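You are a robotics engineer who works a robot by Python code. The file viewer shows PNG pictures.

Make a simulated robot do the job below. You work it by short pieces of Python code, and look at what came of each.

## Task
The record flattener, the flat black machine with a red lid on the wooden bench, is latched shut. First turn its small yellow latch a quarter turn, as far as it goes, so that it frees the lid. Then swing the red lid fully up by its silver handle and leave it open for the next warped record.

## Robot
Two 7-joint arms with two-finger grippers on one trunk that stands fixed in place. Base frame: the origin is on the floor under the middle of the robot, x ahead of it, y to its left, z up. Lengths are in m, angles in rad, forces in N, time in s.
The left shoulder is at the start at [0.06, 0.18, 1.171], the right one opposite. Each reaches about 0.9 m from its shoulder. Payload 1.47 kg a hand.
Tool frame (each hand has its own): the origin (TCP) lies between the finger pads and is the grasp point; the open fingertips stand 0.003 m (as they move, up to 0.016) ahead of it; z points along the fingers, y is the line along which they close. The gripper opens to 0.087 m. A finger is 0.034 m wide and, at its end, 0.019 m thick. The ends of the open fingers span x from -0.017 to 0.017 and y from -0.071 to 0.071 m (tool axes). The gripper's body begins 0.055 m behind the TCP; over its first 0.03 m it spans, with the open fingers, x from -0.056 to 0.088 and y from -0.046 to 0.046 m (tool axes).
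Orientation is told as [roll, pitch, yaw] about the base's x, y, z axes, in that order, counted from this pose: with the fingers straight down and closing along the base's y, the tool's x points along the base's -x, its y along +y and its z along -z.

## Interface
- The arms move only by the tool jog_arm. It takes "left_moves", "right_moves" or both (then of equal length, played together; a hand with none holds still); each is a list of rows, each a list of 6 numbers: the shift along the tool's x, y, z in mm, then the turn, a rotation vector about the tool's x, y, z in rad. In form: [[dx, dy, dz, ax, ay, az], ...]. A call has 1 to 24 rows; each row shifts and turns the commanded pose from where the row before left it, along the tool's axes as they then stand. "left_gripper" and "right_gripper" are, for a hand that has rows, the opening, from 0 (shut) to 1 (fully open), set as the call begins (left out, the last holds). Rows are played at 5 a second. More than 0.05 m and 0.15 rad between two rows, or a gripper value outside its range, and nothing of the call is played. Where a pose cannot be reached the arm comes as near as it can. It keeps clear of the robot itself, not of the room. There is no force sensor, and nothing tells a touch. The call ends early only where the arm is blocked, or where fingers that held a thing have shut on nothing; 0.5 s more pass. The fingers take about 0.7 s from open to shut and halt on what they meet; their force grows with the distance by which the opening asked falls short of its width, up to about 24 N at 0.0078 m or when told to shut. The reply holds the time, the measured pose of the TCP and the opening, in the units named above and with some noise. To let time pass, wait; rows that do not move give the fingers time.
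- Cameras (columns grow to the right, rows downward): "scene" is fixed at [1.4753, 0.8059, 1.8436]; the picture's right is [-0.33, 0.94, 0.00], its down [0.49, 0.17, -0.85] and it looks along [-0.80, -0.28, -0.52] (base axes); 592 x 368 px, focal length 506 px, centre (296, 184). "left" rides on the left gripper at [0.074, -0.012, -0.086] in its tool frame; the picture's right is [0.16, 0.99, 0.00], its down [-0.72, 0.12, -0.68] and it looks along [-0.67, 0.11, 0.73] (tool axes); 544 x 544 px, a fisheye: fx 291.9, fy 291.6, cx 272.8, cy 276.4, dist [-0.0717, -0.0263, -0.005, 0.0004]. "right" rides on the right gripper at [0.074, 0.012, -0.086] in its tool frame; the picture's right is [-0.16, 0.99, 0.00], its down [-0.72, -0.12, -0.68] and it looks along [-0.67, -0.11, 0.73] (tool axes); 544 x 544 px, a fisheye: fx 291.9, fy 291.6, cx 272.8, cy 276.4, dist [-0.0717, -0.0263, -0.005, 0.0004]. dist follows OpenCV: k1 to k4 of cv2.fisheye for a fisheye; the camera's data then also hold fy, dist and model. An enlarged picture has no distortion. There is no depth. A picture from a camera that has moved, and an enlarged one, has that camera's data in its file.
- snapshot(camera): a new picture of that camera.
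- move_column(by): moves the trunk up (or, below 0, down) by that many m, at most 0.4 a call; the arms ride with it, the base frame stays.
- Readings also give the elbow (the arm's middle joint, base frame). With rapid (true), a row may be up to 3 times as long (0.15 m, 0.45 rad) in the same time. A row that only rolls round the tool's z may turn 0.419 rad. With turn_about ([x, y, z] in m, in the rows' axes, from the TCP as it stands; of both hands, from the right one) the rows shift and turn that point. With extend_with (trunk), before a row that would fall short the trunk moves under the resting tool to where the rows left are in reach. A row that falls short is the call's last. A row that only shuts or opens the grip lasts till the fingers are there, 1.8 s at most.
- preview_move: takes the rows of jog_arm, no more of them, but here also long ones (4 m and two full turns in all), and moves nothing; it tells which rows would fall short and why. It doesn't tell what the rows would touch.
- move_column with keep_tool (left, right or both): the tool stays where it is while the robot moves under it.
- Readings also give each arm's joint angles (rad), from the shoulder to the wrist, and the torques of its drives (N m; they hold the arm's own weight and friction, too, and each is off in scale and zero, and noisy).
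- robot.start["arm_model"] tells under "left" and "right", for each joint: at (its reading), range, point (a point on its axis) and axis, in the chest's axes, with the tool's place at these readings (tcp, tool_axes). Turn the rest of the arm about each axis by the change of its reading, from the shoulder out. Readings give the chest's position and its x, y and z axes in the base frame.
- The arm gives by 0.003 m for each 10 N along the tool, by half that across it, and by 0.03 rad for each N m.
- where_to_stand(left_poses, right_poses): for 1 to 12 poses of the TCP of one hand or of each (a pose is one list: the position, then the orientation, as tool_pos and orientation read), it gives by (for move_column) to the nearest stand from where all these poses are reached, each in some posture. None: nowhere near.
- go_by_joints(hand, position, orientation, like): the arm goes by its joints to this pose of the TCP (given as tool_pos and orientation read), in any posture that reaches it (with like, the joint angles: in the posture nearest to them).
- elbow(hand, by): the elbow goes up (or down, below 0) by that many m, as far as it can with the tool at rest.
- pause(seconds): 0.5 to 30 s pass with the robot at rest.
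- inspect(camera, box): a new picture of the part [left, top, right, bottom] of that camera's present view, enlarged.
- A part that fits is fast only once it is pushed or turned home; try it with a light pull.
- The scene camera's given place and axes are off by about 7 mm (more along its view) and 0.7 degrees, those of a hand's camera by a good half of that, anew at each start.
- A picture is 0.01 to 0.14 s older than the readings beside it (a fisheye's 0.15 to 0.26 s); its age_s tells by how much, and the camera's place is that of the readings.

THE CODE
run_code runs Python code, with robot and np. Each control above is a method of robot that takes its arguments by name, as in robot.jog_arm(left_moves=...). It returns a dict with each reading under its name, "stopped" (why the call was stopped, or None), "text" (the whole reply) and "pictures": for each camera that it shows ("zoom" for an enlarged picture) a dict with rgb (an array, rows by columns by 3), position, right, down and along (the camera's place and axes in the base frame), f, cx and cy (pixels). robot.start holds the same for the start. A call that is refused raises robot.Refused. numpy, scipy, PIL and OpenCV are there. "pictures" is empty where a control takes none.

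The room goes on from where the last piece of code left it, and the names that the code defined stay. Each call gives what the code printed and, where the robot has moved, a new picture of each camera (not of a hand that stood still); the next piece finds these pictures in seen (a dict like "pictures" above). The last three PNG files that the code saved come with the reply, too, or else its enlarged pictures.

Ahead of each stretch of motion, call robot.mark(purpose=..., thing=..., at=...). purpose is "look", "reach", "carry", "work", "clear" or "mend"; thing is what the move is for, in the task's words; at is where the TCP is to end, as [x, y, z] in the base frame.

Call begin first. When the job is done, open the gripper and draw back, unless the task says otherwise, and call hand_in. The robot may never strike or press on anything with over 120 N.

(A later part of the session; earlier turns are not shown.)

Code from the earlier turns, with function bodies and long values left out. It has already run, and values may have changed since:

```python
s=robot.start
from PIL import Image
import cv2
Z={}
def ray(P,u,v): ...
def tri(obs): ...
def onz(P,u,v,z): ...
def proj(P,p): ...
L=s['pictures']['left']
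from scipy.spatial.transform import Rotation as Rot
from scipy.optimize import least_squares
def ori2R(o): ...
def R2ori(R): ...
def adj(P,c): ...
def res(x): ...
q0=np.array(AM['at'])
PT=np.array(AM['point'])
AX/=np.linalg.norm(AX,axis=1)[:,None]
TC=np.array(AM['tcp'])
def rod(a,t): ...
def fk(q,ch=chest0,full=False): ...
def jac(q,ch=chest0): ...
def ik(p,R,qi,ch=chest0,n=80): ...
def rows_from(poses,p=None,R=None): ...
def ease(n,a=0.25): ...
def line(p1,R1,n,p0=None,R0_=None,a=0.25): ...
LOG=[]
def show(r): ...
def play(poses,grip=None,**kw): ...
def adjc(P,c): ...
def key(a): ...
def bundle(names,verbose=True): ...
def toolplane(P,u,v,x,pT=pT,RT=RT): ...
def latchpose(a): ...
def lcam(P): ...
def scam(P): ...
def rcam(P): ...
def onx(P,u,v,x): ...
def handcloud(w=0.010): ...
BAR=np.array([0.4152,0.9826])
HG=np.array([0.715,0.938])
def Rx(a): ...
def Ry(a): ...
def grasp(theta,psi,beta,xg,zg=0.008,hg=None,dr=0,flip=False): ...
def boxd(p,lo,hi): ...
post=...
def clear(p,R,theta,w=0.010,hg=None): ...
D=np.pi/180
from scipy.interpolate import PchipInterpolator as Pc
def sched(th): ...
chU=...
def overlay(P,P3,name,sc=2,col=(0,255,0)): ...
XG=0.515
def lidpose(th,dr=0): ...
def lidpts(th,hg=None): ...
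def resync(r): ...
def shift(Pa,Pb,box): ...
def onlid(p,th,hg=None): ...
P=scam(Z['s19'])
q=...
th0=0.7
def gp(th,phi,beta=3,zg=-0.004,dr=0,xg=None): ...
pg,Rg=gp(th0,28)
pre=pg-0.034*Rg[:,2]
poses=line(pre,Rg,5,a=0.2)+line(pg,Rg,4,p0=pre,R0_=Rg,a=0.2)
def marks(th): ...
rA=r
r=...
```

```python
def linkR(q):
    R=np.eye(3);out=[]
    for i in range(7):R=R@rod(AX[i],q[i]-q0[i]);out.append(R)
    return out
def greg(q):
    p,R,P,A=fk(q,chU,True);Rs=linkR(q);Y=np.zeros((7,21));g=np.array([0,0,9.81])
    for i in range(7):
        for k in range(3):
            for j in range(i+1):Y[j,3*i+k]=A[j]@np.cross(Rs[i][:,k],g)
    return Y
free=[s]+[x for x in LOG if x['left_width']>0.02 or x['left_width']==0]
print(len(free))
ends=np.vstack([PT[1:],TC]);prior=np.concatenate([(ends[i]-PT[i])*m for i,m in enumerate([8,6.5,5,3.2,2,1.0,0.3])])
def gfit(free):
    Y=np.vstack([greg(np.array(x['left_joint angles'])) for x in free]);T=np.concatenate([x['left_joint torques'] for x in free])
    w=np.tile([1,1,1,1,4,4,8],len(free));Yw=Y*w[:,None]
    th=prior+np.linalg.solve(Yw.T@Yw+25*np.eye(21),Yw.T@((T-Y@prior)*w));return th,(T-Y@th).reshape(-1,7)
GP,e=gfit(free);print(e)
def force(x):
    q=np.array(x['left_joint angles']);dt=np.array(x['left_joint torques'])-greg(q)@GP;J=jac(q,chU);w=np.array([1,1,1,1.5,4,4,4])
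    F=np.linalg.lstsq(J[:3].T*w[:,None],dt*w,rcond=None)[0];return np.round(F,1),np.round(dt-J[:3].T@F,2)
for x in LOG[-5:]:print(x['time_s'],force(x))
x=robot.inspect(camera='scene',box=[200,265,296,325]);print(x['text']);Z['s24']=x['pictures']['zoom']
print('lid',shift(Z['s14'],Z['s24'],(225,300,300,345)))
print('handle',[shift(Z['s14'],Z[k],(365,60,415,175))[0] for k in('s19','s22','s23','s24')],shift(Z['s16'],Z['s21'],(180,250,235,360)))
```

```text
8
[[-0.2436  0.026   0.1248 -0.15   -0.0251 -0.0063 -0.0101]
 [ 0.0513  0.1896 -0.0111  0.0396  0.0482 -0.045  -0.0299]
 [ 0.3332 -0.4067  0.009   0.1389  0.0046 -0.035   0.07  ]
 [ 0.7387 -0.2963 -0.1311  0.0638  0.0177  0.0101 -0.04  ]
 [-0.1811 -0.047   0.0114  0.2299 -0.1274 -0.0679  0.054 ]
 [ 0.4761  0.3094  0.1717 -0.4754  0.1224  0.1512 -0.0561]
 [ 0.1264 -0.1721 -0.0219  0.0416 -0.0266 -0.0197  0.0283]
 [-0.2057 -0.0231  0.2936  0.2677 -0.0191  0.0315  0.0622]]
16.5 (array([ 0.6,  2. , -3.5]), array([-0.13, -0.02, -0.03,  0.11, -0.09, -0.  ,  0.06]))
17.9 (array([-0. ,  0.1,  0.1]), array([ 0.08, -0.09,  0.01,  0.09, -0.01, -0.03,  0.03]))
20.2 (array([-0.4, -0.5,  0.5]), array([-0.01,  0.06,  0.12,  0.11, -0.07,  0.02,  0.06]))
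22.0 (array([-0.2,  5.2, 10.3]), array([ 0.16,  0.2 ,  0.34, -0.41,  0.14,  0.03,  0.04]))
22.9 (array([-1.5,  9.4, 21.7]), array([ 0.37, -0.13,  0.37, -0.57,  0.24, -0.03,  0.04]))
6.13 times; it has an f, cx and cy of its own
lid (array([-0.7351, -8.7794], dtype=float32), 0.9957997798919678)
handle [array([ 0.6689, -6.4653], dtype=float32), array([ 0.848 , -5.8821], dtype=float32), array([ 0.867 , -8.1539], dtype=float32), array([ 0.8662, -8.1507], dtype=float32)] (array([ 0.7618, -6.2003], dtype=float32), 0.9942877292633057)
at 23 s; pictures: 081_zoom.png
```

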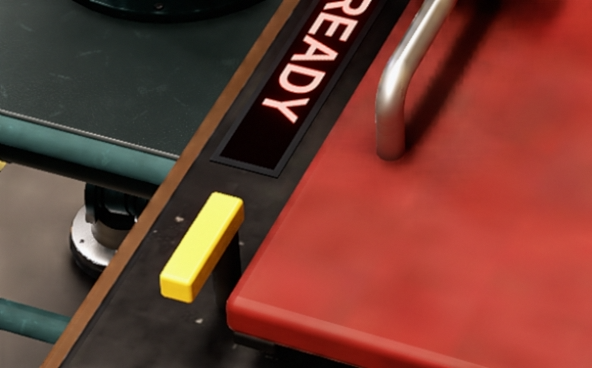

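```python
r=play([gp(2.6,45),gp(3.0,45)])
Z['s25']=robot.inspect(camera='scene',box=[200,265,296,325])['pictures']['zoom']
Z['l25']=robot.inspect(camera='left',box=[160,130,380,350])['pictures']['zoom']
print('lid deg',shift(Z['s14'],Z['s25'],(225,300,300,345))[0][1]/-10.3,force(r))
```

```text
t 23.7 stopped None pos [0.5161, 0.4179, 0.9869] ori [0.728, -0.029, -0.039] w 0.0045
 q [0.215, 0.785, -0.105, 1.901, -1.611, 0.916, 1.068] 
 tau [-5.22, -31.53, -1.62, -9.76, -1.57, 4.51, -0.01] elbow [0.337, 0.3196, 1.4222] chest [0.0321, 0.0002, 1.2285]
 cmd [0.5152 0.4206 0.9953] [ 0.7337 -0.0389 -0.0351]
lid deg 1.5775471 (array([-1.4,  8.6, 22.5]), array([ 0.25, -0.2 ,  0.15, -0.48,  0.21, -0.05, -0.03]))
at 24 s; pictures: scene, left, 083_zoom.png, 084_zoom.png
```

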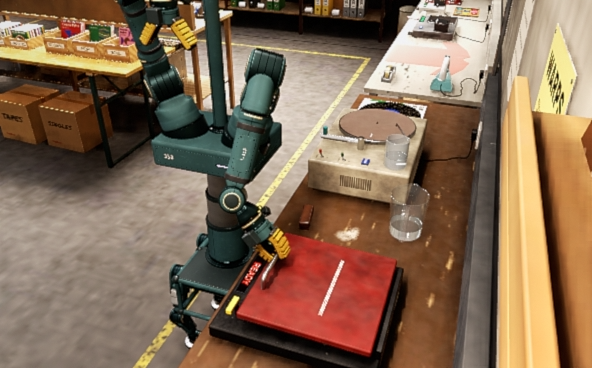

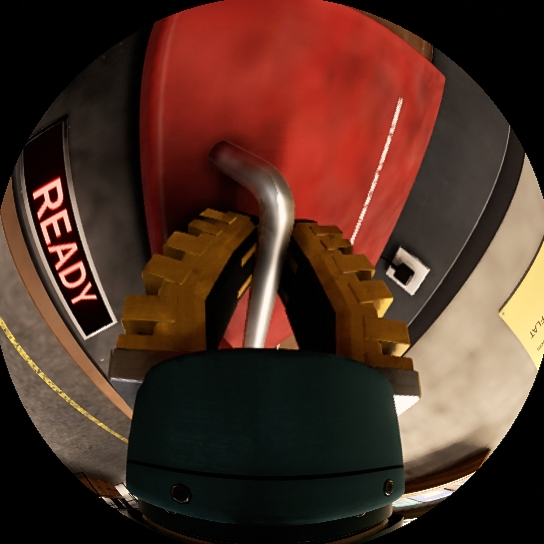

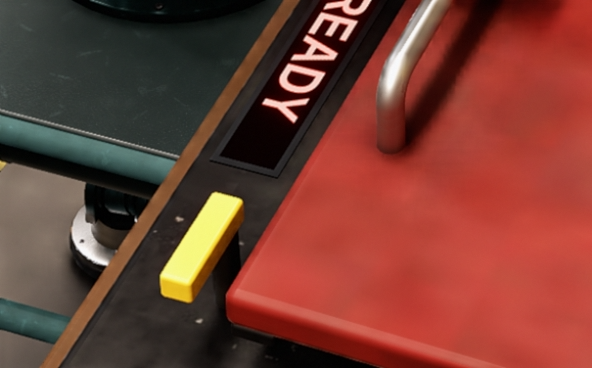

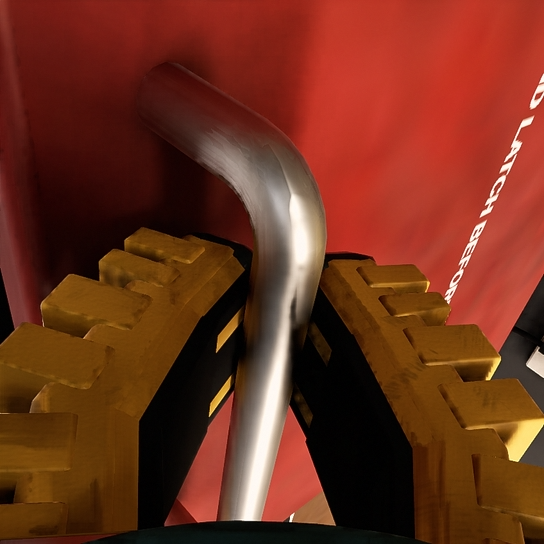

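```python
def lidforce(r,th):
    F=force(r)[0];v=Rx(-th*D)@np.r_[0,BAR-HG];v/=np.linalg.norm(v);t=np.array([0,v[2],-v[1]])
    return 'Fx %.1f radial out %.1f tangential %.1f'%(F[0],F@v,F@t)
def look(th,tag,box=[195,130,445,368]):
    Z['sa'+tag]=robot.inspect(camera='scene',box=box)['pictures']['zoom']
    overlay(scam(Z['sa'+tag]),lidpts(th),'a.png')
    Z['sb'+tag]=robot.inspect(camera='scene',box=[335,315,415,368])['pictures']['zoom']
    Image.fromarray(Z['sb'+tag]['rgb']).point(lambda v:255*(v/255)**0.5).save('b.png')
    Z['la'+tag]=robot.inspect(camera='left',box=[160,130,380,350])['pictures']['zoom']
    overlay(lcam(Z['la'+tag]),marks(th),'c.png',sc=1)
r=play([gp(3+17*t,45) for t in ease(9,0.2)])
print(lidforce(r,18.6));look(18.6,'20',[195,200,425,368])
```

```text
t 25.9 stopped None pos [0.5167, 0.4444, 1.0708] ori [0.429, -0.036, -0.031] w 0.0045
 q [0.386, 0.529, 0.033, 1.843, -1.162, 0.791, 0.483] 
 tau [-1.62, -31.28, -0.82, -14.61, -3.0, 1.98, 0.08] elbow [0.2619, 0.3531, 1.4766] chest [0.0311, 0.0008, 1.2277]
 cmd [0.5152 0.4502 1.0788] [ 0.4369 -0.0475 -0.0221]
Fx 1.3 radial out -5.1 tangential 23.9
at 26 s; pictures: scene, left, a.png, b.png, c.png
```

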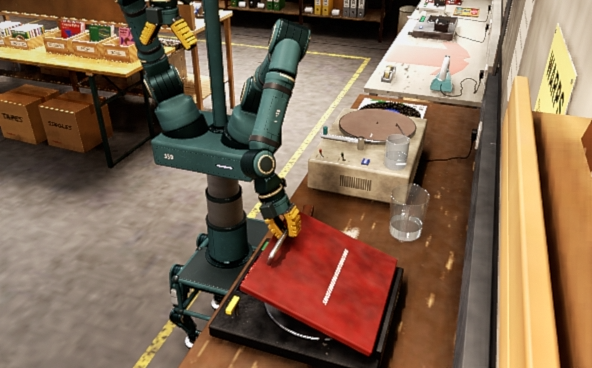

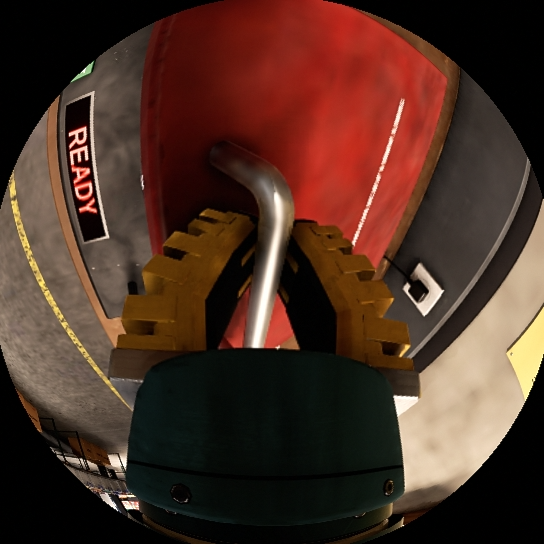

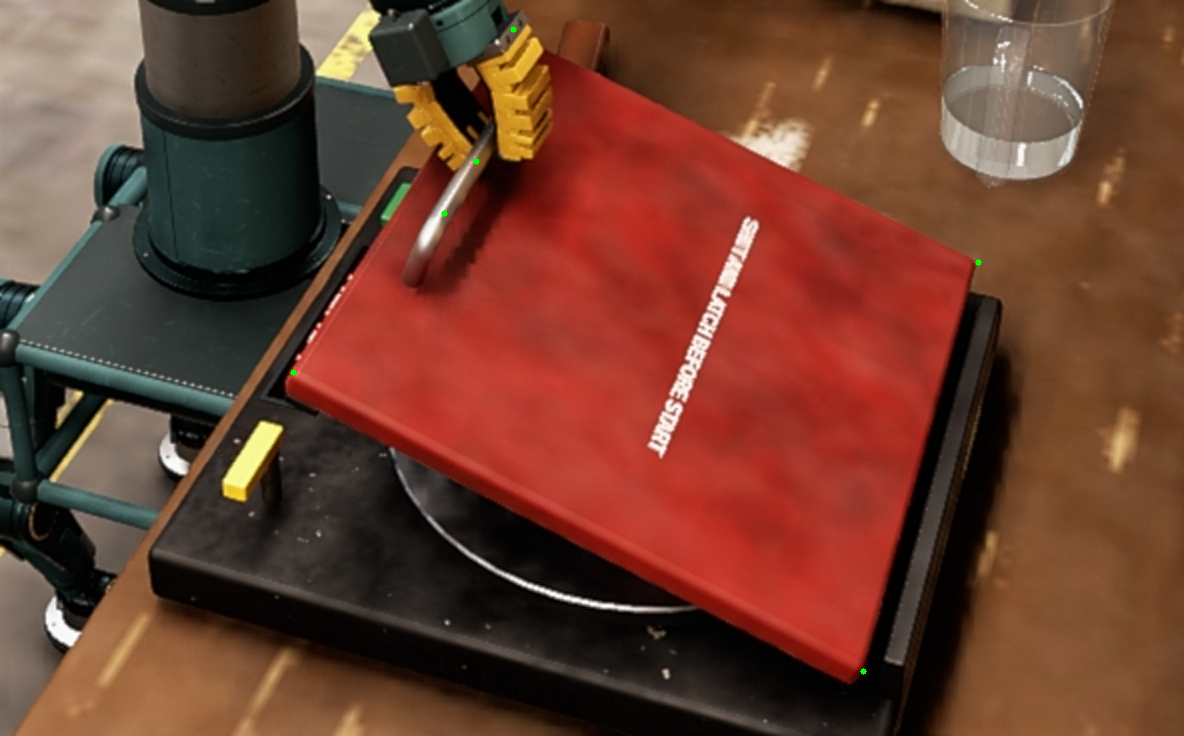

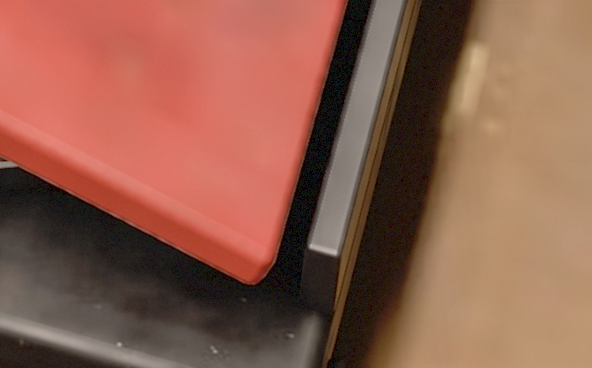

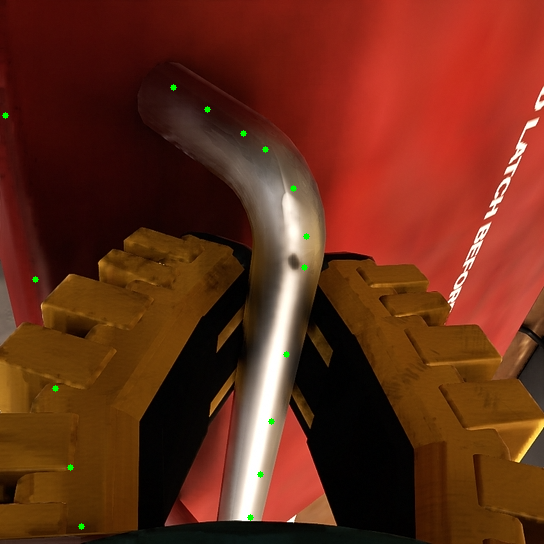

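```python
def rect(P,x,sc=6):
    P=lcam(P);p=np.array(x['left_tool_pos']);R=ori2R(x['left_orientation'])
    ys,zs=np.meshgrid(np.arange(-80,10,1/sc)/1000,np.arange(25,-85,-1/sc)/1000)
    W=np.stack([np.full_like(ys,0.016),ys,zs],-1)@R.T+p
    uv=proj(P,W.reshape(-1,3));im=cv2.remap(P['rgb'],uv[0].reshape(ys.shape).astype(np.float32)-0.5,uv[1].reshape(ys.shape).astype(np.float32)-0.5,cv2.INTER_CUBIC)
    im=(255*(im/255)**0.6).astype(np.uint8)
    for y in range(-80,10,10):
        for z in range(20,-85,-10):cv2.circle(im,((y+80)*sc,(25-z)*sc),3 if y==0 or z==0 else 1,(0,255,255),-1)
    return im
Image.fromarray(np.hstack([rect(L,s),rect(Z['L4'],LOG[0]),rect(Z['L11'],LOG[5])])).save('a.png')
print(LOG[5]['time_s'])
```

```text
10.4
at 26 s; pictures: a.png
```

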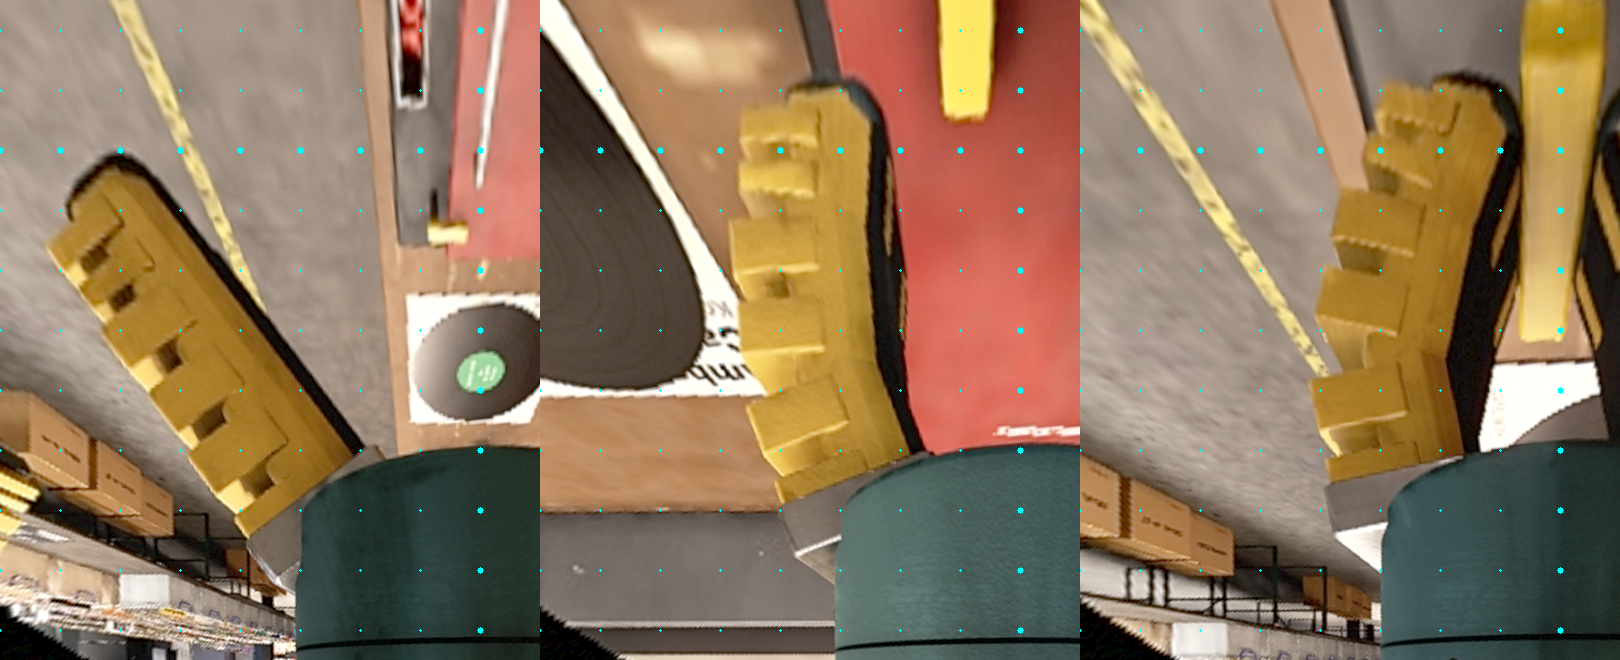

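```python
fphi=Pc([20,35,50,65,90,120],[45,55,66,74,77,77]);fbeta=Pc([20,50,60,75,90,120],[3,5,11,28,47,50]);fzg=Pc([20,55,90,120],[-0.004,-0.004,0.0,0.0]);fx=Pc([20,55,90,120],[0.515,0.515,0.515,0.515])
def lp(th,dr=0): return gp(th,float(fphi(th)),float(fbeta(th)),float(fzg(th)),dr,float(fx(th)))
q=np.array(r['left_joint angles'])
for th in range(20,95,5):
    p,R=lp(th);q,e=ik(p,R,q,chU);print(th,p,q,round(e,4),clear(p,R,th*D,w=0.008),fk(q,chU,True)[2][3])
print(robot.preview_move(left_moves=rows_from([lp(t) for t in np.linspace(24,90,20)]))['text'])
```

```text
20 [0.5152 0.4502 1.0788] [ 0.3887  0.5139  0.0307  1.8405 -1.1634  0.7914  0.4812] 0.0 [ 4.1 61.6  8.2] [0.2566 0.3559 1.4819]
25 [0.5152 0.4637 1.1015] [ 0.43    0.4729  0.0607  1.8031 -1.0733  0.811   0.3554] 0.0 [ 3.7 59.1  8.2] [0.2423 0.3606 1.4892]
30 [0.5152 0.4791 1.1228] [ 0.4735  0.4406  0.0885  1.7569 -0.9881  0.8346  0.2334] 0.0 [ 3.4 56.4  8.2] [0.2301 0.3649 1.4943]
35 [0.5152 0.4964 1.1427] [ 0.5182  0.4175  0.1136  1.7023 -0.9083  0.8613  0.1159] 0.0 [ 3.3 53.5  8.2] [0.2203 0.3692 1.4973]
40 [0.5153 0.5153 1.1611] [ 0.5615  0.4034  0.1345  1.6409 -0.8381  0.8898  0.0073] 0.0 [ 3.2 50.4  8.2] [0.2129 0.3736 1.4984]
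45 [0.5153 0.5357 1.1777] [ 0.6047  0.3983  0.1527  1.572  -0.7738  0.9197 -0.0961] 0.0 [ 3.2 47.2  8.2] [0.2079 0.3786 1.4976]
50 [0.5153 0.5576 1.1925] [ 0.652   0.4037  0.1722  1.4908 -0.7042  0.9545 -0.2033] 0.0 [ 3.4 44.2  8.3] [0.205  0.3851 1.4943]
55 [0.5155 0.5806 1.2053] [ 0.7113  0.4096  0.1972  1.4155 -0.6263  0.9634 -0.3146] 0.0 [ 3.3 40.9  8.5] [0.2006 0.3931 1.4903]
60 [0.5157 0.6045 1.2163] [ 0.7858  0.4177  0.2321  1.3449 -0.5308  0.9516 -0.435 ] 0.0 [ 3.3 37.   8.9] [0.1944 0.4028 1.4853]
65 [0.5159 0.6292 1.2255] [ 0.8768  0.4393  0.2825  1.2604 -0.405   0.9505 -0.5718] 0.0 [ 3.1 29.2  9.1] [0.1883 0.416  1.4765]
70 [0.5159 0.6546 1.2327] [ 0.9797  0.4776  0.3485  1.164  -0.2586  0.9623 -0.7119] 0.0 [ 2.5 20.1  9.3] [0.1817 0.4328 1.4629]
75 [0.5157 0.6805 1.2377] [ 1.0712  0.537   0.416   1.0496 -0.1257  0.9976 -0.8281] 0.0 [ 1.6 13.   9.4] [0.177  0.4515 1.4434]
80 [0.5155 0.7068 1.2403] [ 1.1543  0.6136  0.4897  0.9281  0.0012  1.0354 -0.9245] 0.0 [0.6 9.1 8.3] [0.1723 0.4714 1.4184]
85 [0.5152 0.7333 1.2404] [ 1.21    0.7127  0.5578  0.7801  0.107   1.0911 -0.988 ] 0.0 [-0.3  6.2  6. ] [0.1715 0.4903 1.386 ]
90 [0.515  0.7596 1.2378] [ 1.1632  0.8833  0.5713  0.4427  0.1343  1.2785 -0.9696] 0.0 [-0.8  4.5  4.4] [0.1985 0.5024 1.3305]
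every row is in reach
at 26 s; pictures: scene
```

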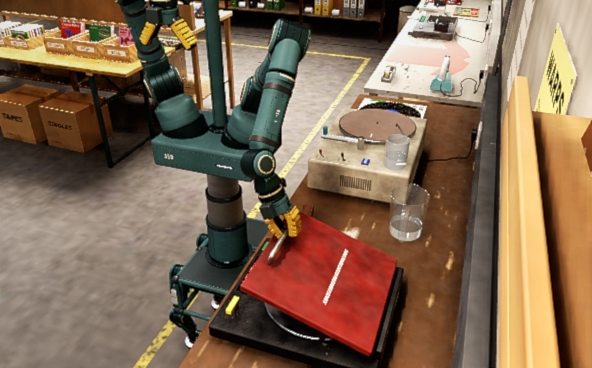

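```python
r=play([lp(20+36*t) for t in ease(16,0.15)])
print(lidforce(r,54));look(54,'56')
```

```text
t 29.5 stopped None pos [0.5173, 0.5784, 1.2019] ori [0.236, -0.121, -0.039] w 0.0045
 q [0.707, 0.415, 0.187, 1.412, -0.6, 0.96, -0.339] 
 tau [0.23, -30.6, 0.5, -16.53, -2.5, -1.91, 0.15] elbow [0.2035, 0.3927, 1.486] chest [0.0313, -0.0016, 1.227]
 cmd [0.5155 0.5853 1.2076] [ 0.244  -0.1341 -0.0333]
Fx 1.9 radial out 4.8 tangential 19.9
at 30 s; pictures: scene, left, a.png, b.png, c.png
```

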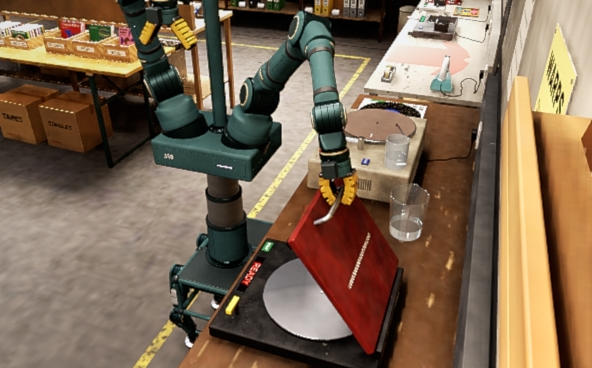

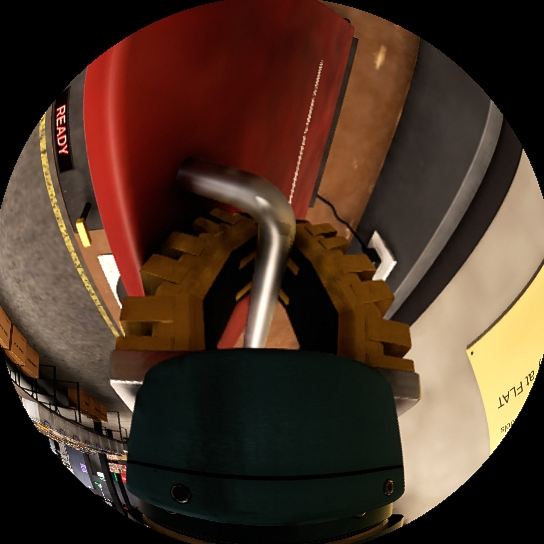

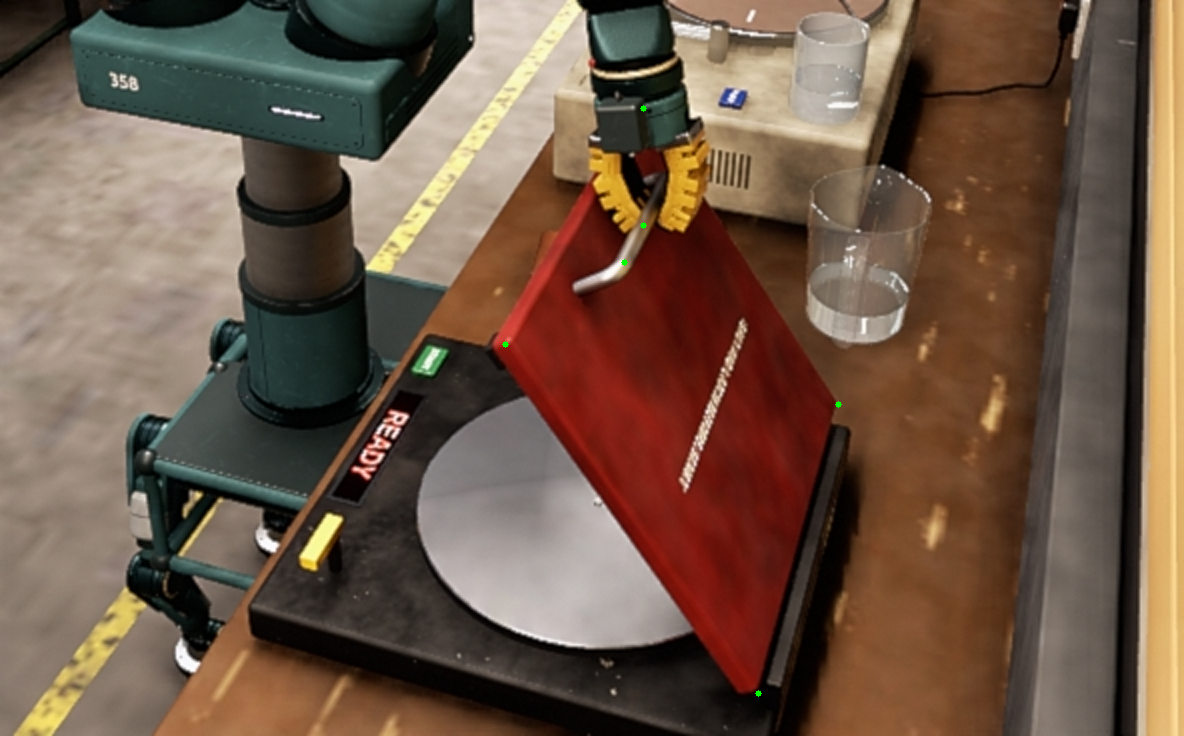

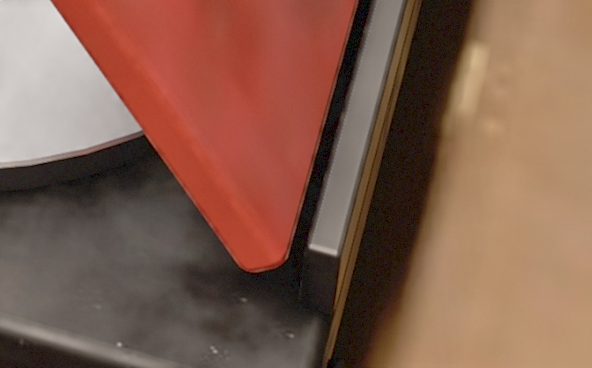

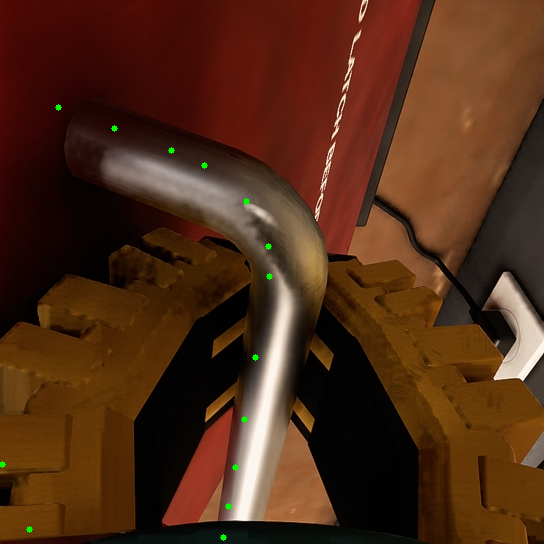

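```python
def fitlid(P,barpts,postpts,th):
    def res(x):
        out=[];hg=HG
        off=Rx(-x[0]*D)@np.array([0,-x[1]/1000,0])
        for (a,b),uvs in((([0.5,*BAR],[0.6,*BAR]),barpts),((post[0],post[7]),postpts)):
            a=onlid(a,x[0])+off;b=onlid(b,x[0])+off
            for u,v in uvs:
                o,d=ray(P,u,v);n=np.cross(d,b-a);n/=np.linalg.norm(n);out.append(n@(a-o)*1000)
        return out
    so_=least_squares(res,[th,0]);return so_.x,so_.fun
print(fitlid(lcam(Z['la56']),[(272,357),(249,507)],[(130,152),(190,174)],54))
print(fitlid(lcam(Z['l21']),[(271,356),(238,510)],[(215,84),(245,115)],0.7))
fdr=Pc([56,66,90,120],[0,0.002,0.003,0.003])
r=play([lp(56+15.5*t,float(fdr(56+15.5*t))) for t in ease(8,0.2)])
print(lidforce(r,70));look(70,'71')
```

```text
(array([54.942 ,  4.0028]), array([-1.0249,  1.0192, -0.0162,  0.0701]))
(array([ 0.3682, -1.1566]), array([ 0.1192, -0.1229, -0.0709,  0.0759]))
t 31.4 stopped None pos [0.5173, 0.6535, 1.229] ori [0.062, -0.396, -0.039] w 0.0008
 q [0.988, 0.492, 0.346, 1.148, -0.211, 0.972, -0.752] 
 tau [-0.82, -33.56, 2.58, -18.51, -0.73, -3.43, 0.2] elbow [0.1831, 0.4364, 1.4585] chest [0.0316, -0.0015, 1.227]
 cmd [0.5159 0.6619 1.2368] [ 0.0712 -0.4123 -0.0286]
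Fx 2.1 radial out 12.5 tangential 18.3
at 31 s; pictures: scene, left, a.png, b.png, c.png
```

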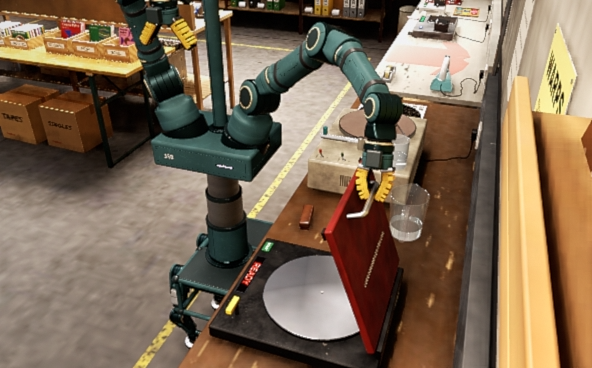

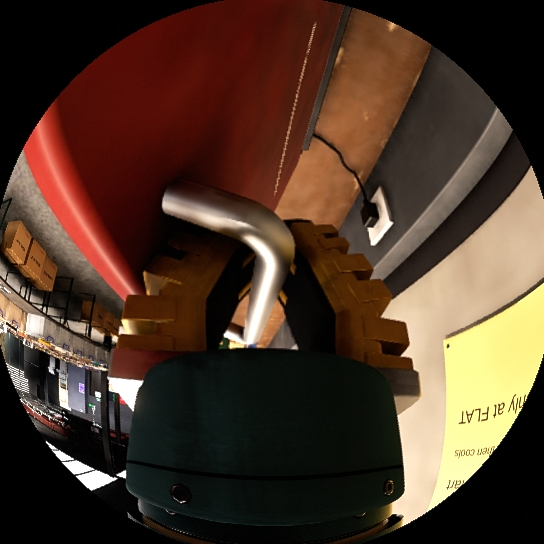

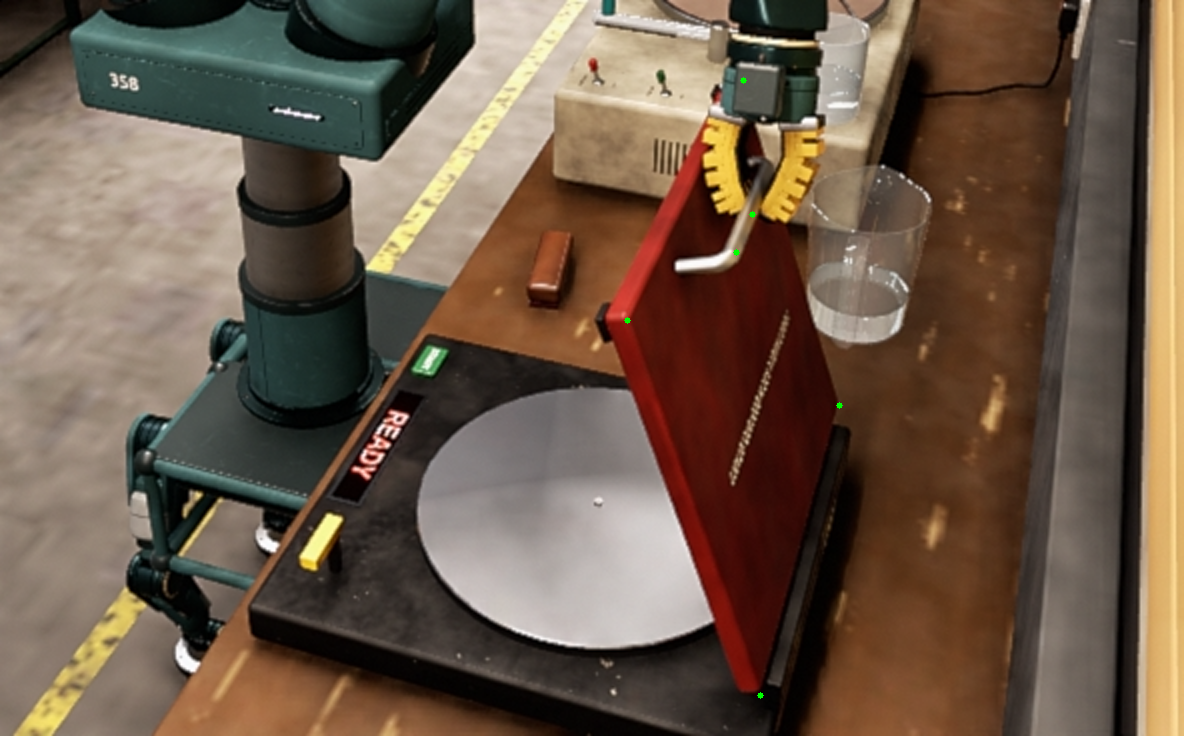

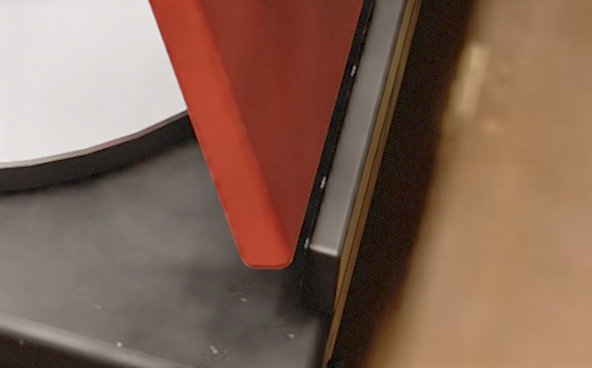

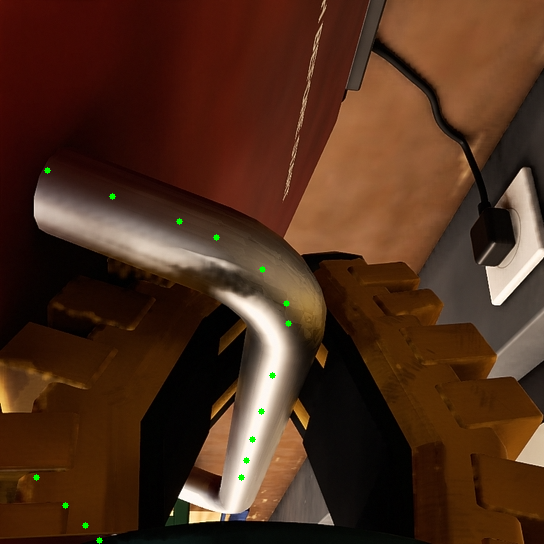

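```python
fzg=Pc([20,55,71.5,90,120],[-0.004,-0.004,float(fzg(71.5)),-0.002,-0.002]);fdr=Pc([71.5,80,90,120],[float(fdr(71.5)),0.0015,0.0015,0.0015])
fphi=Pc([71.5,90,120],[float(fphi(71.5)),76,76])
def tang(r,th):
    F=force(r)[0];v=Rx(-th*D)@np.r_[0,BAR-HG];v/=np.linalg.norm(v);return F@np.array([0,v[2],-v[1]])
thc=71.5
for nxt in(76.5,81.5):
    r=play([lp(t,float(fdr(t))) for t in np.linspace(thc,nxt,4)[1:]]);thc=nxt
    print(thc,lidforce(r,thc-1.7))
    if r['stopped'] or tang(r,thc-1.7)>25:break
look(thc-1.7,'81')
```

```text
t 32.4 stopped None pos [0.5185, 0.6808, 1.233] ori [-0.036, -0.503, 0.002] w 0.0008
 q [1.073, 0.569, 0.414, 1.004, -0.077, 1.04, -0.86] 
 tau [0.28, -32.93, 3.26, -16.84, 0.04, -3.91, 0.19] elbow [0.1808, 0.4581, 1.4347] chest [0.0312, -0.0013, 1.227]
 cmd [0.516  0.6882 1.2398] [-0.0196 -0.5228  0.0098]
76.5 Fx 4.0 radial out 10.4 tangential 18.2
t 33.5 stopped None pos [0.5185, 0.706, 1.2356] ori [-0.141, -0.629, 0.066] w 0.0007
 q [1.148, 0.656, 0.485, 0.867, 0.044, 1.093, -0.942] 
 tau [0.87, -32.8, 3.11, -16.43, 0.34, -3.82, 0.24] elbow [0.1778, 0.4778, 1.4054] chest [0.0313, -0.0018, 1.227]
 cmd [0.5162 0.7146 1.241 ] [-0.1259 -0.6556  0.077 ]
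81.5 Fx 2.6 radial out 10.4 tangential 18.1
at 33 s; pictures: scene, left, a.png, b.png, c.png
```

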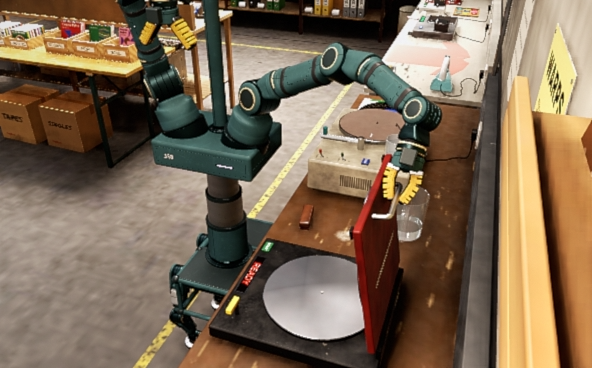

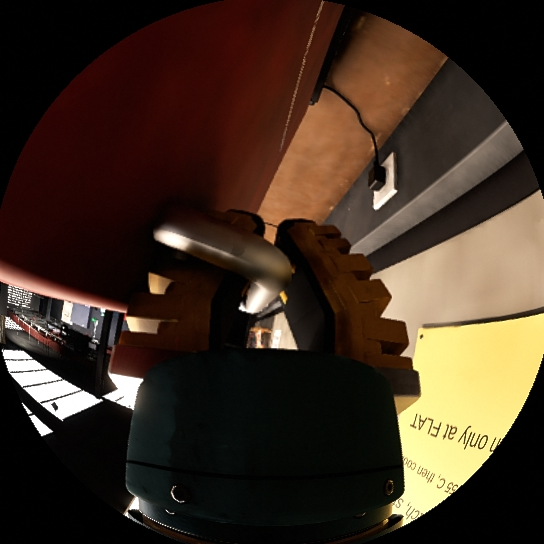

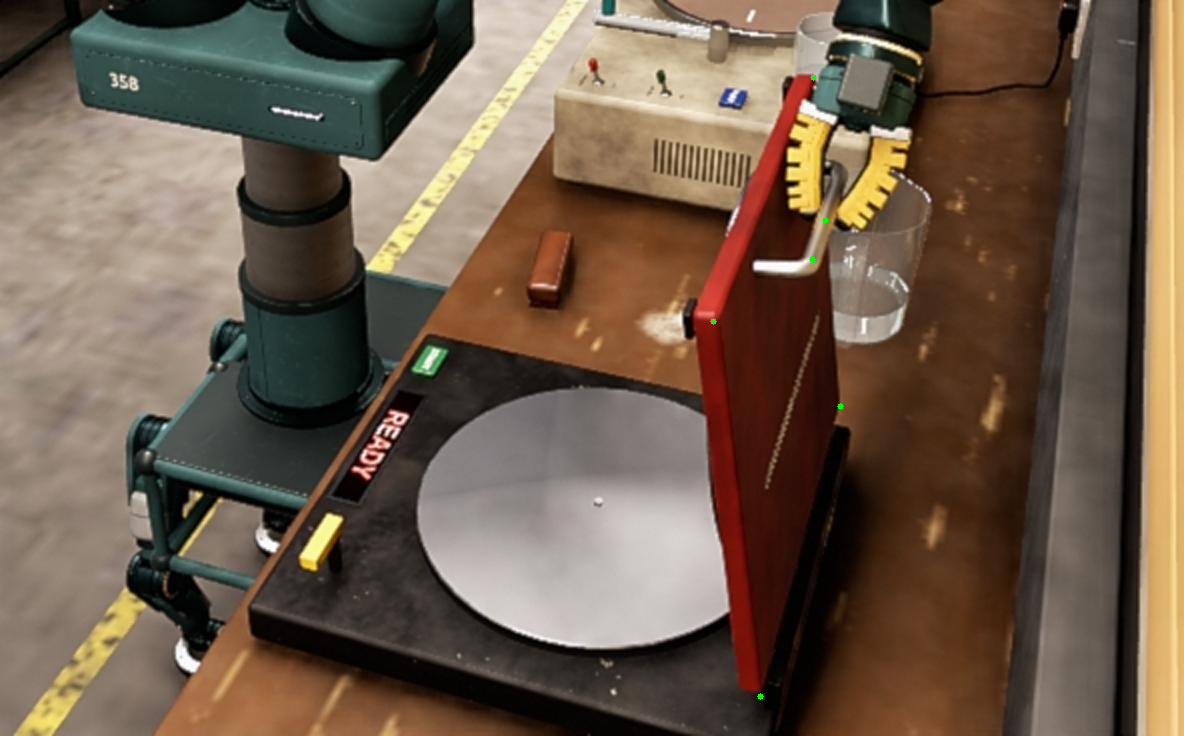

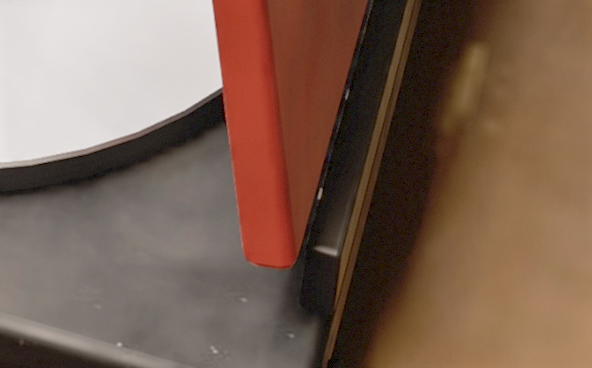

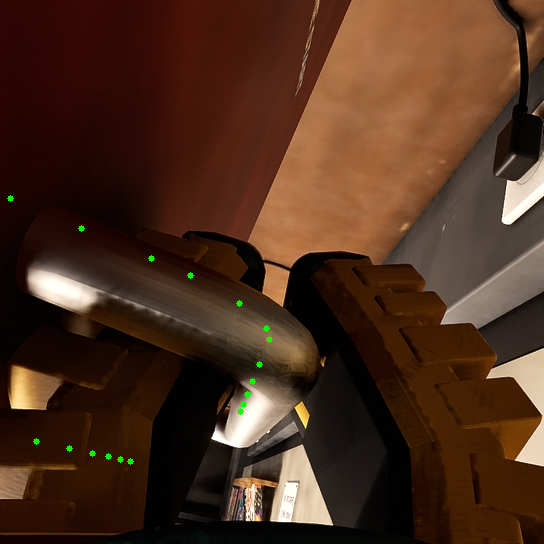

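```python
FO={0.087:[(-19.7,-49.5),(-28.5,-37.4),(-44.2,-16.7),(-57.5,0),(-61.7,2.5),(-68.7,-5),(-72,-15),(-62.8,-28.7),(-55,-40.3),(-48.3,-50.8),(-40.5,-61.7),(-33,-72)],
0.045:[(-17.5,-50),(-22,-35),(-23,-13),(-23,7),(-27.5,14.5),(-38,13),(-46.5,8),(-48.3,-12),(-47,-25.8),(-45.3,-42.5),(-40.3,-56.3),(-37,-67)],
0.0115:[(-14.7,-50),(-16.7,-35),(-11.7,-11.7),(-6.3,6.2),(-10,14.5),(-20,15.5),(-28.7,12),(-36.3,-6.2),(-39.7,-19.7),(-41.3,-38),(-38.8,-51.7),(-38,-64)]}
ws=sorted(FO);FOa=np.array([FO[w] for w in ws])/1000
def outline(w): return Pc(ws,FOa)(w)
base_,nf_=handcloud();BODY=base_[nf_:]
def cloud2(w):
    o=outline(w);pl=np.vstack([np.linspace(o[i],o[i+1],6,endpoint=False) for i in range(len(o)-1)])
    f=np.vstack([np.c_[np.full(len(pl),x),pl] for x in(-0.0165,-0.008,0,0.008,0.0165)])
    return f,f*[1,-1,1]
CL={}
def clear2(p,R,th,w):
    if w not in CL:CL[w]=cloud2(w)
    h=np.r_[0,HG];T=lambda c:(c@R.T+p-h)@Rx(th*D).T+h
    f,g=map(T,CL[w]);b=T(BODY);lo=np.array([0.382,0.386,0.928]);hi=np.array([0.719,0.715,0.946])
    dp=np.linalg.norm(np.vstack([f,b])[:,None]-post[None],axis=2).min()-0.0055
    m=(f[:,0]>0.495)&(f[:,0]<0.607);db=(np.linalg.norm(f[m,1:]-BAR,axis=1).min()-0.0055) if m.any() else 1
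    wall=0.935-(np.vstack([CL[w][1],BODY])@R.T+p)[:,1].max()
    return np.round(np.array([boxd(f,lo,hi).min(),boxd(b,lo,hi).min(),dp,db,wall])*1000,1)
def hook(th,phif,beta,xg,dep,gam=0,w=0.087,gap=0,back=0,dr=0):
    o=outline(w);u=o[3]-o[1];u/=np.linalg.norm(u);u=np.r_[0,u];n=np.array([0,u[2],-u[1]])
    c=np.r_[0,o[3]]-dep*u+(0.0055+gap+0.0165*abs(np.tan(gam*D)))*n
    Rf=np.array([[1,0,0],n,u]).T
    g,Rw=grasp(th*D,(th-phif)*D,beta*D,xg,0,dr=dr)
    R=Rw@Rot.from_rotvec([0,0,gam*D]).as_matrix()@Rf.T
    return g-R@c-back*Rw[:,2],R
sh=np.array([0.061,0.179,1.228])
def thmax(*a,**k):
    th=80
    while th<130:
        p,R=hook(th,*a,**k)
        if np.linalg.norm(p-0.1924*R[:,2]-sh)>0.700:break
        th+=0.5
    return th
out=[]
for phif in(80,90,95,100,105):
  for beta in(0,15,30,40,50,60):
    for xg in(0.505,0.515,0.525):
      for dep in(0.006,0.012):
       for gam in(-15,0,15):
        c=clear2(*hook(100,phif,beta,xg,dep,gam),100,0.087)
        if c[:3].min()>0.5:out.append((thmax(phif,beta,xg,dep,gam),phif,beta,xg,dep,gam,c))
out.sort(key=lambda a:-a[0])
for o in out[:15]:print(o)
print()
for o in [o for o in out if o[5]==0 and o[4]==0.012][:15]:print(o)
Z['s30']=robot.inspect(camera='scene',box=[345,145,457,235])['pictures']['zoom']
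```

```text
(101.0, 90, 30, 0.525, 0.006, 15, array([ 0.6,  7. ,  7.5, -0.3, 25.4]))
(100.5, 80, 40, 0.525, 0.006, 15, array([ 3.8,  2.7,  4.3, -0.5, 20.1]))
(100.5, 80, 40, 0.525, 0.012, 15, array([ 3. ,  1.9,  4.2, -0.2, 21.7]))
(99.0, 100, 15, 0.515, 0.006, 0, array([ 1.8,  9.4,  3.7, -0.1, 32.9]))
(99.0, 100, 15, 0.515, 0.012, 0, array([ 1.4,  4.2,  3.6, -0.2, 32.9]))
(98.0, 100, 15, 0.525, 0.006, 0, array([ 1.8,  9.4, 12.7, -0.1, 32.9]))
(98.0, 100, 15, 0.525, 0.012, 0, array([ 1.4,  4.2, 12.7, -0.2, 32.9]))
(97.0, 80, 30, 0.525, 0.006, 15, array([ 3.6, 14. ,  7.7, -0.3, 17.9]))
(97.0, 80, 30, 0.525, 0.012, 15, array([ 2.7, 11.8,  7.5, -0.3, 19.6]))
(97.0, 90, 15, 0.515, 0.006, 15, array([ 0.8, 22. ,  2. , -0.3, 24.4]))
(97.0, 95, 15, 0.515, 0.012, 0, array([ 4.4,  8.2,  3.6, -0.2, 27. ]))
(96.5, 95, 15, 0.515, 0.006, 0, array([ 4.7, 13.1,  3.8, -0.1, 26.5]))
(96.0, 90, 15, 0.525, 0.006, 15, array([ 0.8, 22. , 10.8, -0.3, 24.4]))
(96.0, 95, 15, 0.525, 0.012, 0, array([ 4.4,  8.2, 12.7, -0.2, 27. ]))
(95.5, 95, 15, 0.525, 0.006, 0, array([ 4.7, 13.1, 12.7, -0.1, 26.5]))

(99.0, 100, 15, 0.515, 0.012, 0, array([ 1.4,  4.2,  3.6, -0.2, 32.9]))
(98.0, 100, 15, 0.525, 0.012, 0, array([ 1.4,  4.2, 12.7, -0.2, 32.9]))
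(97.0, 95, 15, 0.515, 0.012, 0, array([ 4.4,  8.2,  3.6, -0.2, 27. ]))
(96.0, 95, 15, 0.525, 0.012, 0, array([ 4.4,  8.2, 12.7, -0.2, 27. ]))
(94.5, 90, 15, 0.515, 0.012, 0, array([ 7.2, 12.3,  3.7, -0.2, 21.9]))
(94.0, 100, 0, 0.515, 0.012, 0, array([ 1.8, 13.8,  4.6,  0. , 32.9]))
(93.5, 90, 15, 0.525, 0.012, 0, array([ 7.2, 12.3, 12.7, -0.2, 21.9]))
(93.0, 100, 0, 0.525, 0.012, 0, array([ 1.8, 13.8, 14. ,  0. , 32.9]))
(92.0, 95, 0, 0.515, 0.012, 0, array([ 4.8, 17.6,  4.5,  0. , 27.2]))
(91.0, 95, 0, 0.525, 0.012, 0, array([ 4.8, 17.6, 14. ,  0. , 27.2]))
(90.5, 80, 15, 0.515, 0.012, 0, array([ 8.6, 20.4,  3.7, -0.2, 14. ]))
(90.0, 90, 0, 0.515, 0.012, 0, array([ 7.6, 21.5,  4.5,  0. , 22.2]))
(89.5, 80, 15, 0.525, 0.012, 0, array([ 8.6, 20.4, 12.8, -0.2, 14. ]))
(89.0, 90, 0, 0.525, 0.012, 0, array([ 7.6, 21.5, 14. ,  0. , 22.2]))
(85.5, 80, 0, 0.515, 0.012, 0, array([ 9.3, 29.7,  4.5,  0. , 14.6]))
at 33 s; pictures: 109_zoom.png
```

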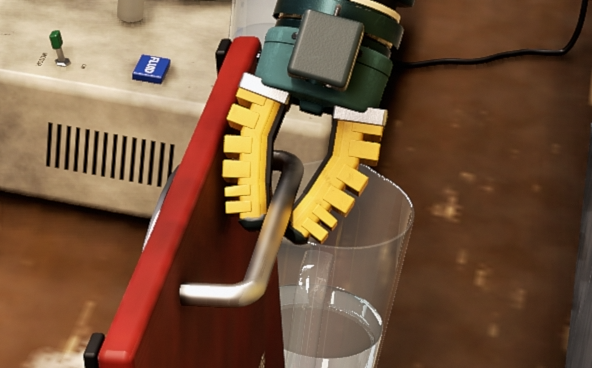

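```python
b0=float(fbeta(81.5));p0_=float(fphi(81.5))
fbeta=Pc([81.5,87,92.5,120],[b0,46,55,55]);fphi=Pc([81.5,92.5,120],[p0_,78,78]);fdr=Pc([81.5,92.5,120],[0.0015,0.004,0.004])
q=np.array(r['left_joint angles'])
for th in np.arange(81.5,94,1.0):
    p,R=lp(th,float(fdr(th)));q,e=ik(p,R,q,chU);print(th,p,q,round(e,4),clear(p,R,th*D,w=0.008))
print(robot.preview_move(left_moves=rows_from([lp(t,float(fdr(t))) for t in np.arange(82.5,94,1.0)]))['text'])
nxt=87
r=play([lp(t,float(fdr(t))) for t in np.linspace(thc,nxt,5)[1:]]);thc=nxt
print(thc,lidforce(r,thc-1.8))
```

```text
81.5 [0.5162 0.7146 1.241 ] [ 1.1637  0.6464  0.4926  0.8713  0.057   1.0657 -0.9497] 0.0 [0.5 8.1 8.7]
82.5 [0.5163 0.7199 1.2413] [ 1.1745  0.6647  0.5056  0.843   0.0759  1.0751 -0.962 ] 0.0 [0.3 7.5 8.4]
83.5 [0.5163 0.7253 1.2415] [ 1.1845  0.6837  0.5185  0.814   0.0942  1.0846 -0.9736] 0.0 [0.1 7.  8.2]
84.5 [0.5164 0.7306 1.2416] [ 1.1934  0.7035  0.5313  0.784   0.1121  1.0943 -0.9843] 0.0 [-0.1  6.5  7.9]
85.5 [0.5164 0.7359 1.2417] [ 1.2014  0.7241  0.544   0.7527  0.1295  1.1045 -0.9941] 0.0 [-0.3  6.   7.5]
86.5 [0.5164 0.7412 1.2416] [ 1.2081  0.7458  0.5566  0.7198  0.1464  1.1152 -1.003 ] 0.0 [-0.5  5.4  7.2]
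87.5 [0.5165 0.7466 1.2414] [ 1.2145  0.7681  0.5698  0.6865  0.1638  1.1253 -1.0116] 0.0 [-0.7  4.8  6.7]
88.5 [0.5165 0.7519 1.2411] [ 1.2246  0.7894  0.5872  0.6599  0.1859  1.1283 -1.0236] 0.0 [-1.   4.   6.2]
89.5 [0.5166 0.7572 1.2406] [ 1.2349  0.8111  0.606   0.6346  0.2092  1.1296 -1.0359] 0.0 [-1.3  3.2  5.5]
90.5 [0.5166 0.7626 1.24  ] [ 1.2404  0.8356  0.6219  0.6015  0.2289  1.1369 -1.0441] 0.0 [-1.5  2.5  4.8]
91.5 [0.5166 0.7678 1.2393] [ 1.2352  0.8661  0.6301  0.5478  0.2398  1.1597 -1.0427] 0.0 [-1.7  2.   4.4]
92.5 [0.5166 0.7731 1.2384] [ 1.2093  0.9121  0.625   0.4466  0.2358  1.2148 -1.0252] 0.0 [-1.7  1.7  4.2]
93.5 [0.5166 0.7783 1.2373] [ 1.1395  1.0085  0.6043  0.2139  0.2127  1.3398 -0.9866] 0.0011 [-1.7  1.7  4.2]
every row is in reach
t 34.6 stopped None pos [0.5189, 0.7359, 1.2335] ori [-0.261, -0.756, 0.162] w 0.0007
 q [1.196, 0.766, 0.552, 0.695, 0.143, 1.155, -0.998] 
 tau [1.34, -35.98, 4.86, -16.16, 1.44, -4.16, 0.1] elbow [0.1758, 0.5001, 1.3647] chest [0.0315, -0.0013, 1.227]
 cmd [0.5164 0.7439 1.2415] [-0.2425 -0.788   0.1736]
87 Fx 2.9 radial out 14.6 tangential 17.6
at 35 s; pictures: scene, left
```

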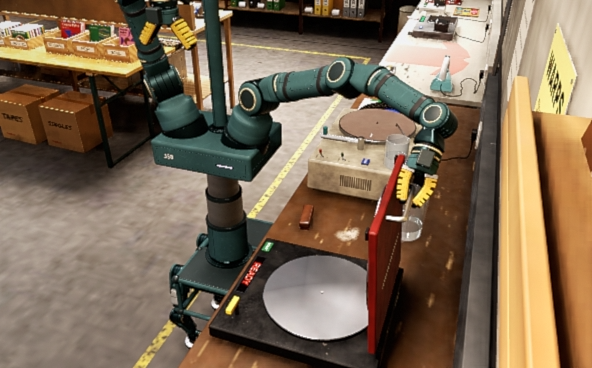

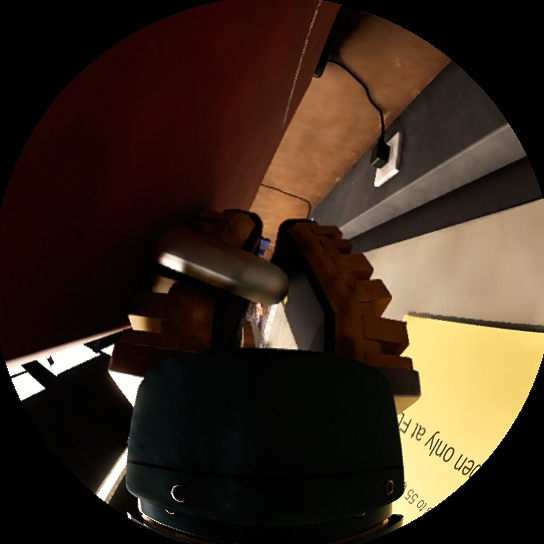

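```python
def lidangle(tag,th):
    P=robot.inspect(camera='scene',box=[340,140,500,260])['pictures']['zoom'];Z['sc'+tag]=P
    overlay(scam(P),np.vstack([lidpts(th),onlid([[0.621,BAR[0],0.947]],th)]),'a.png')
    return P
nxt=93
r=play([lp(t,float(fdr(t))-0.001*(t-87)/6) for t in np.linspace(thc,nxt,6)[1:]]);thc=nxt
print(thc,lidforce(r,thc-1.8))
lidangle('93',91)
```

```text
t 36.1 stopped None pos [0.5195, 0.765, 1.2349] ori [-0.445, -0.874, 0.333] w 0.0008
 q [1.157, 0.962, 0.595, 0.326, 0.211, 1.316, -0.986] 
 tau [3.63, -30.52, 2.29, -12.49, 0.72, -3.2, -0.08] elbow [0.2078, 0.506, 1.3047] chest [0.0313, -0.002, 1.227]
 cmd [0.5166 0.7755 1.2369] [-0.437  -0.9128  0.3541]
93 Fx -0.6 radial out 7.2 tangential 15.8
at 36 s; pictures: scene, left, a.png
```

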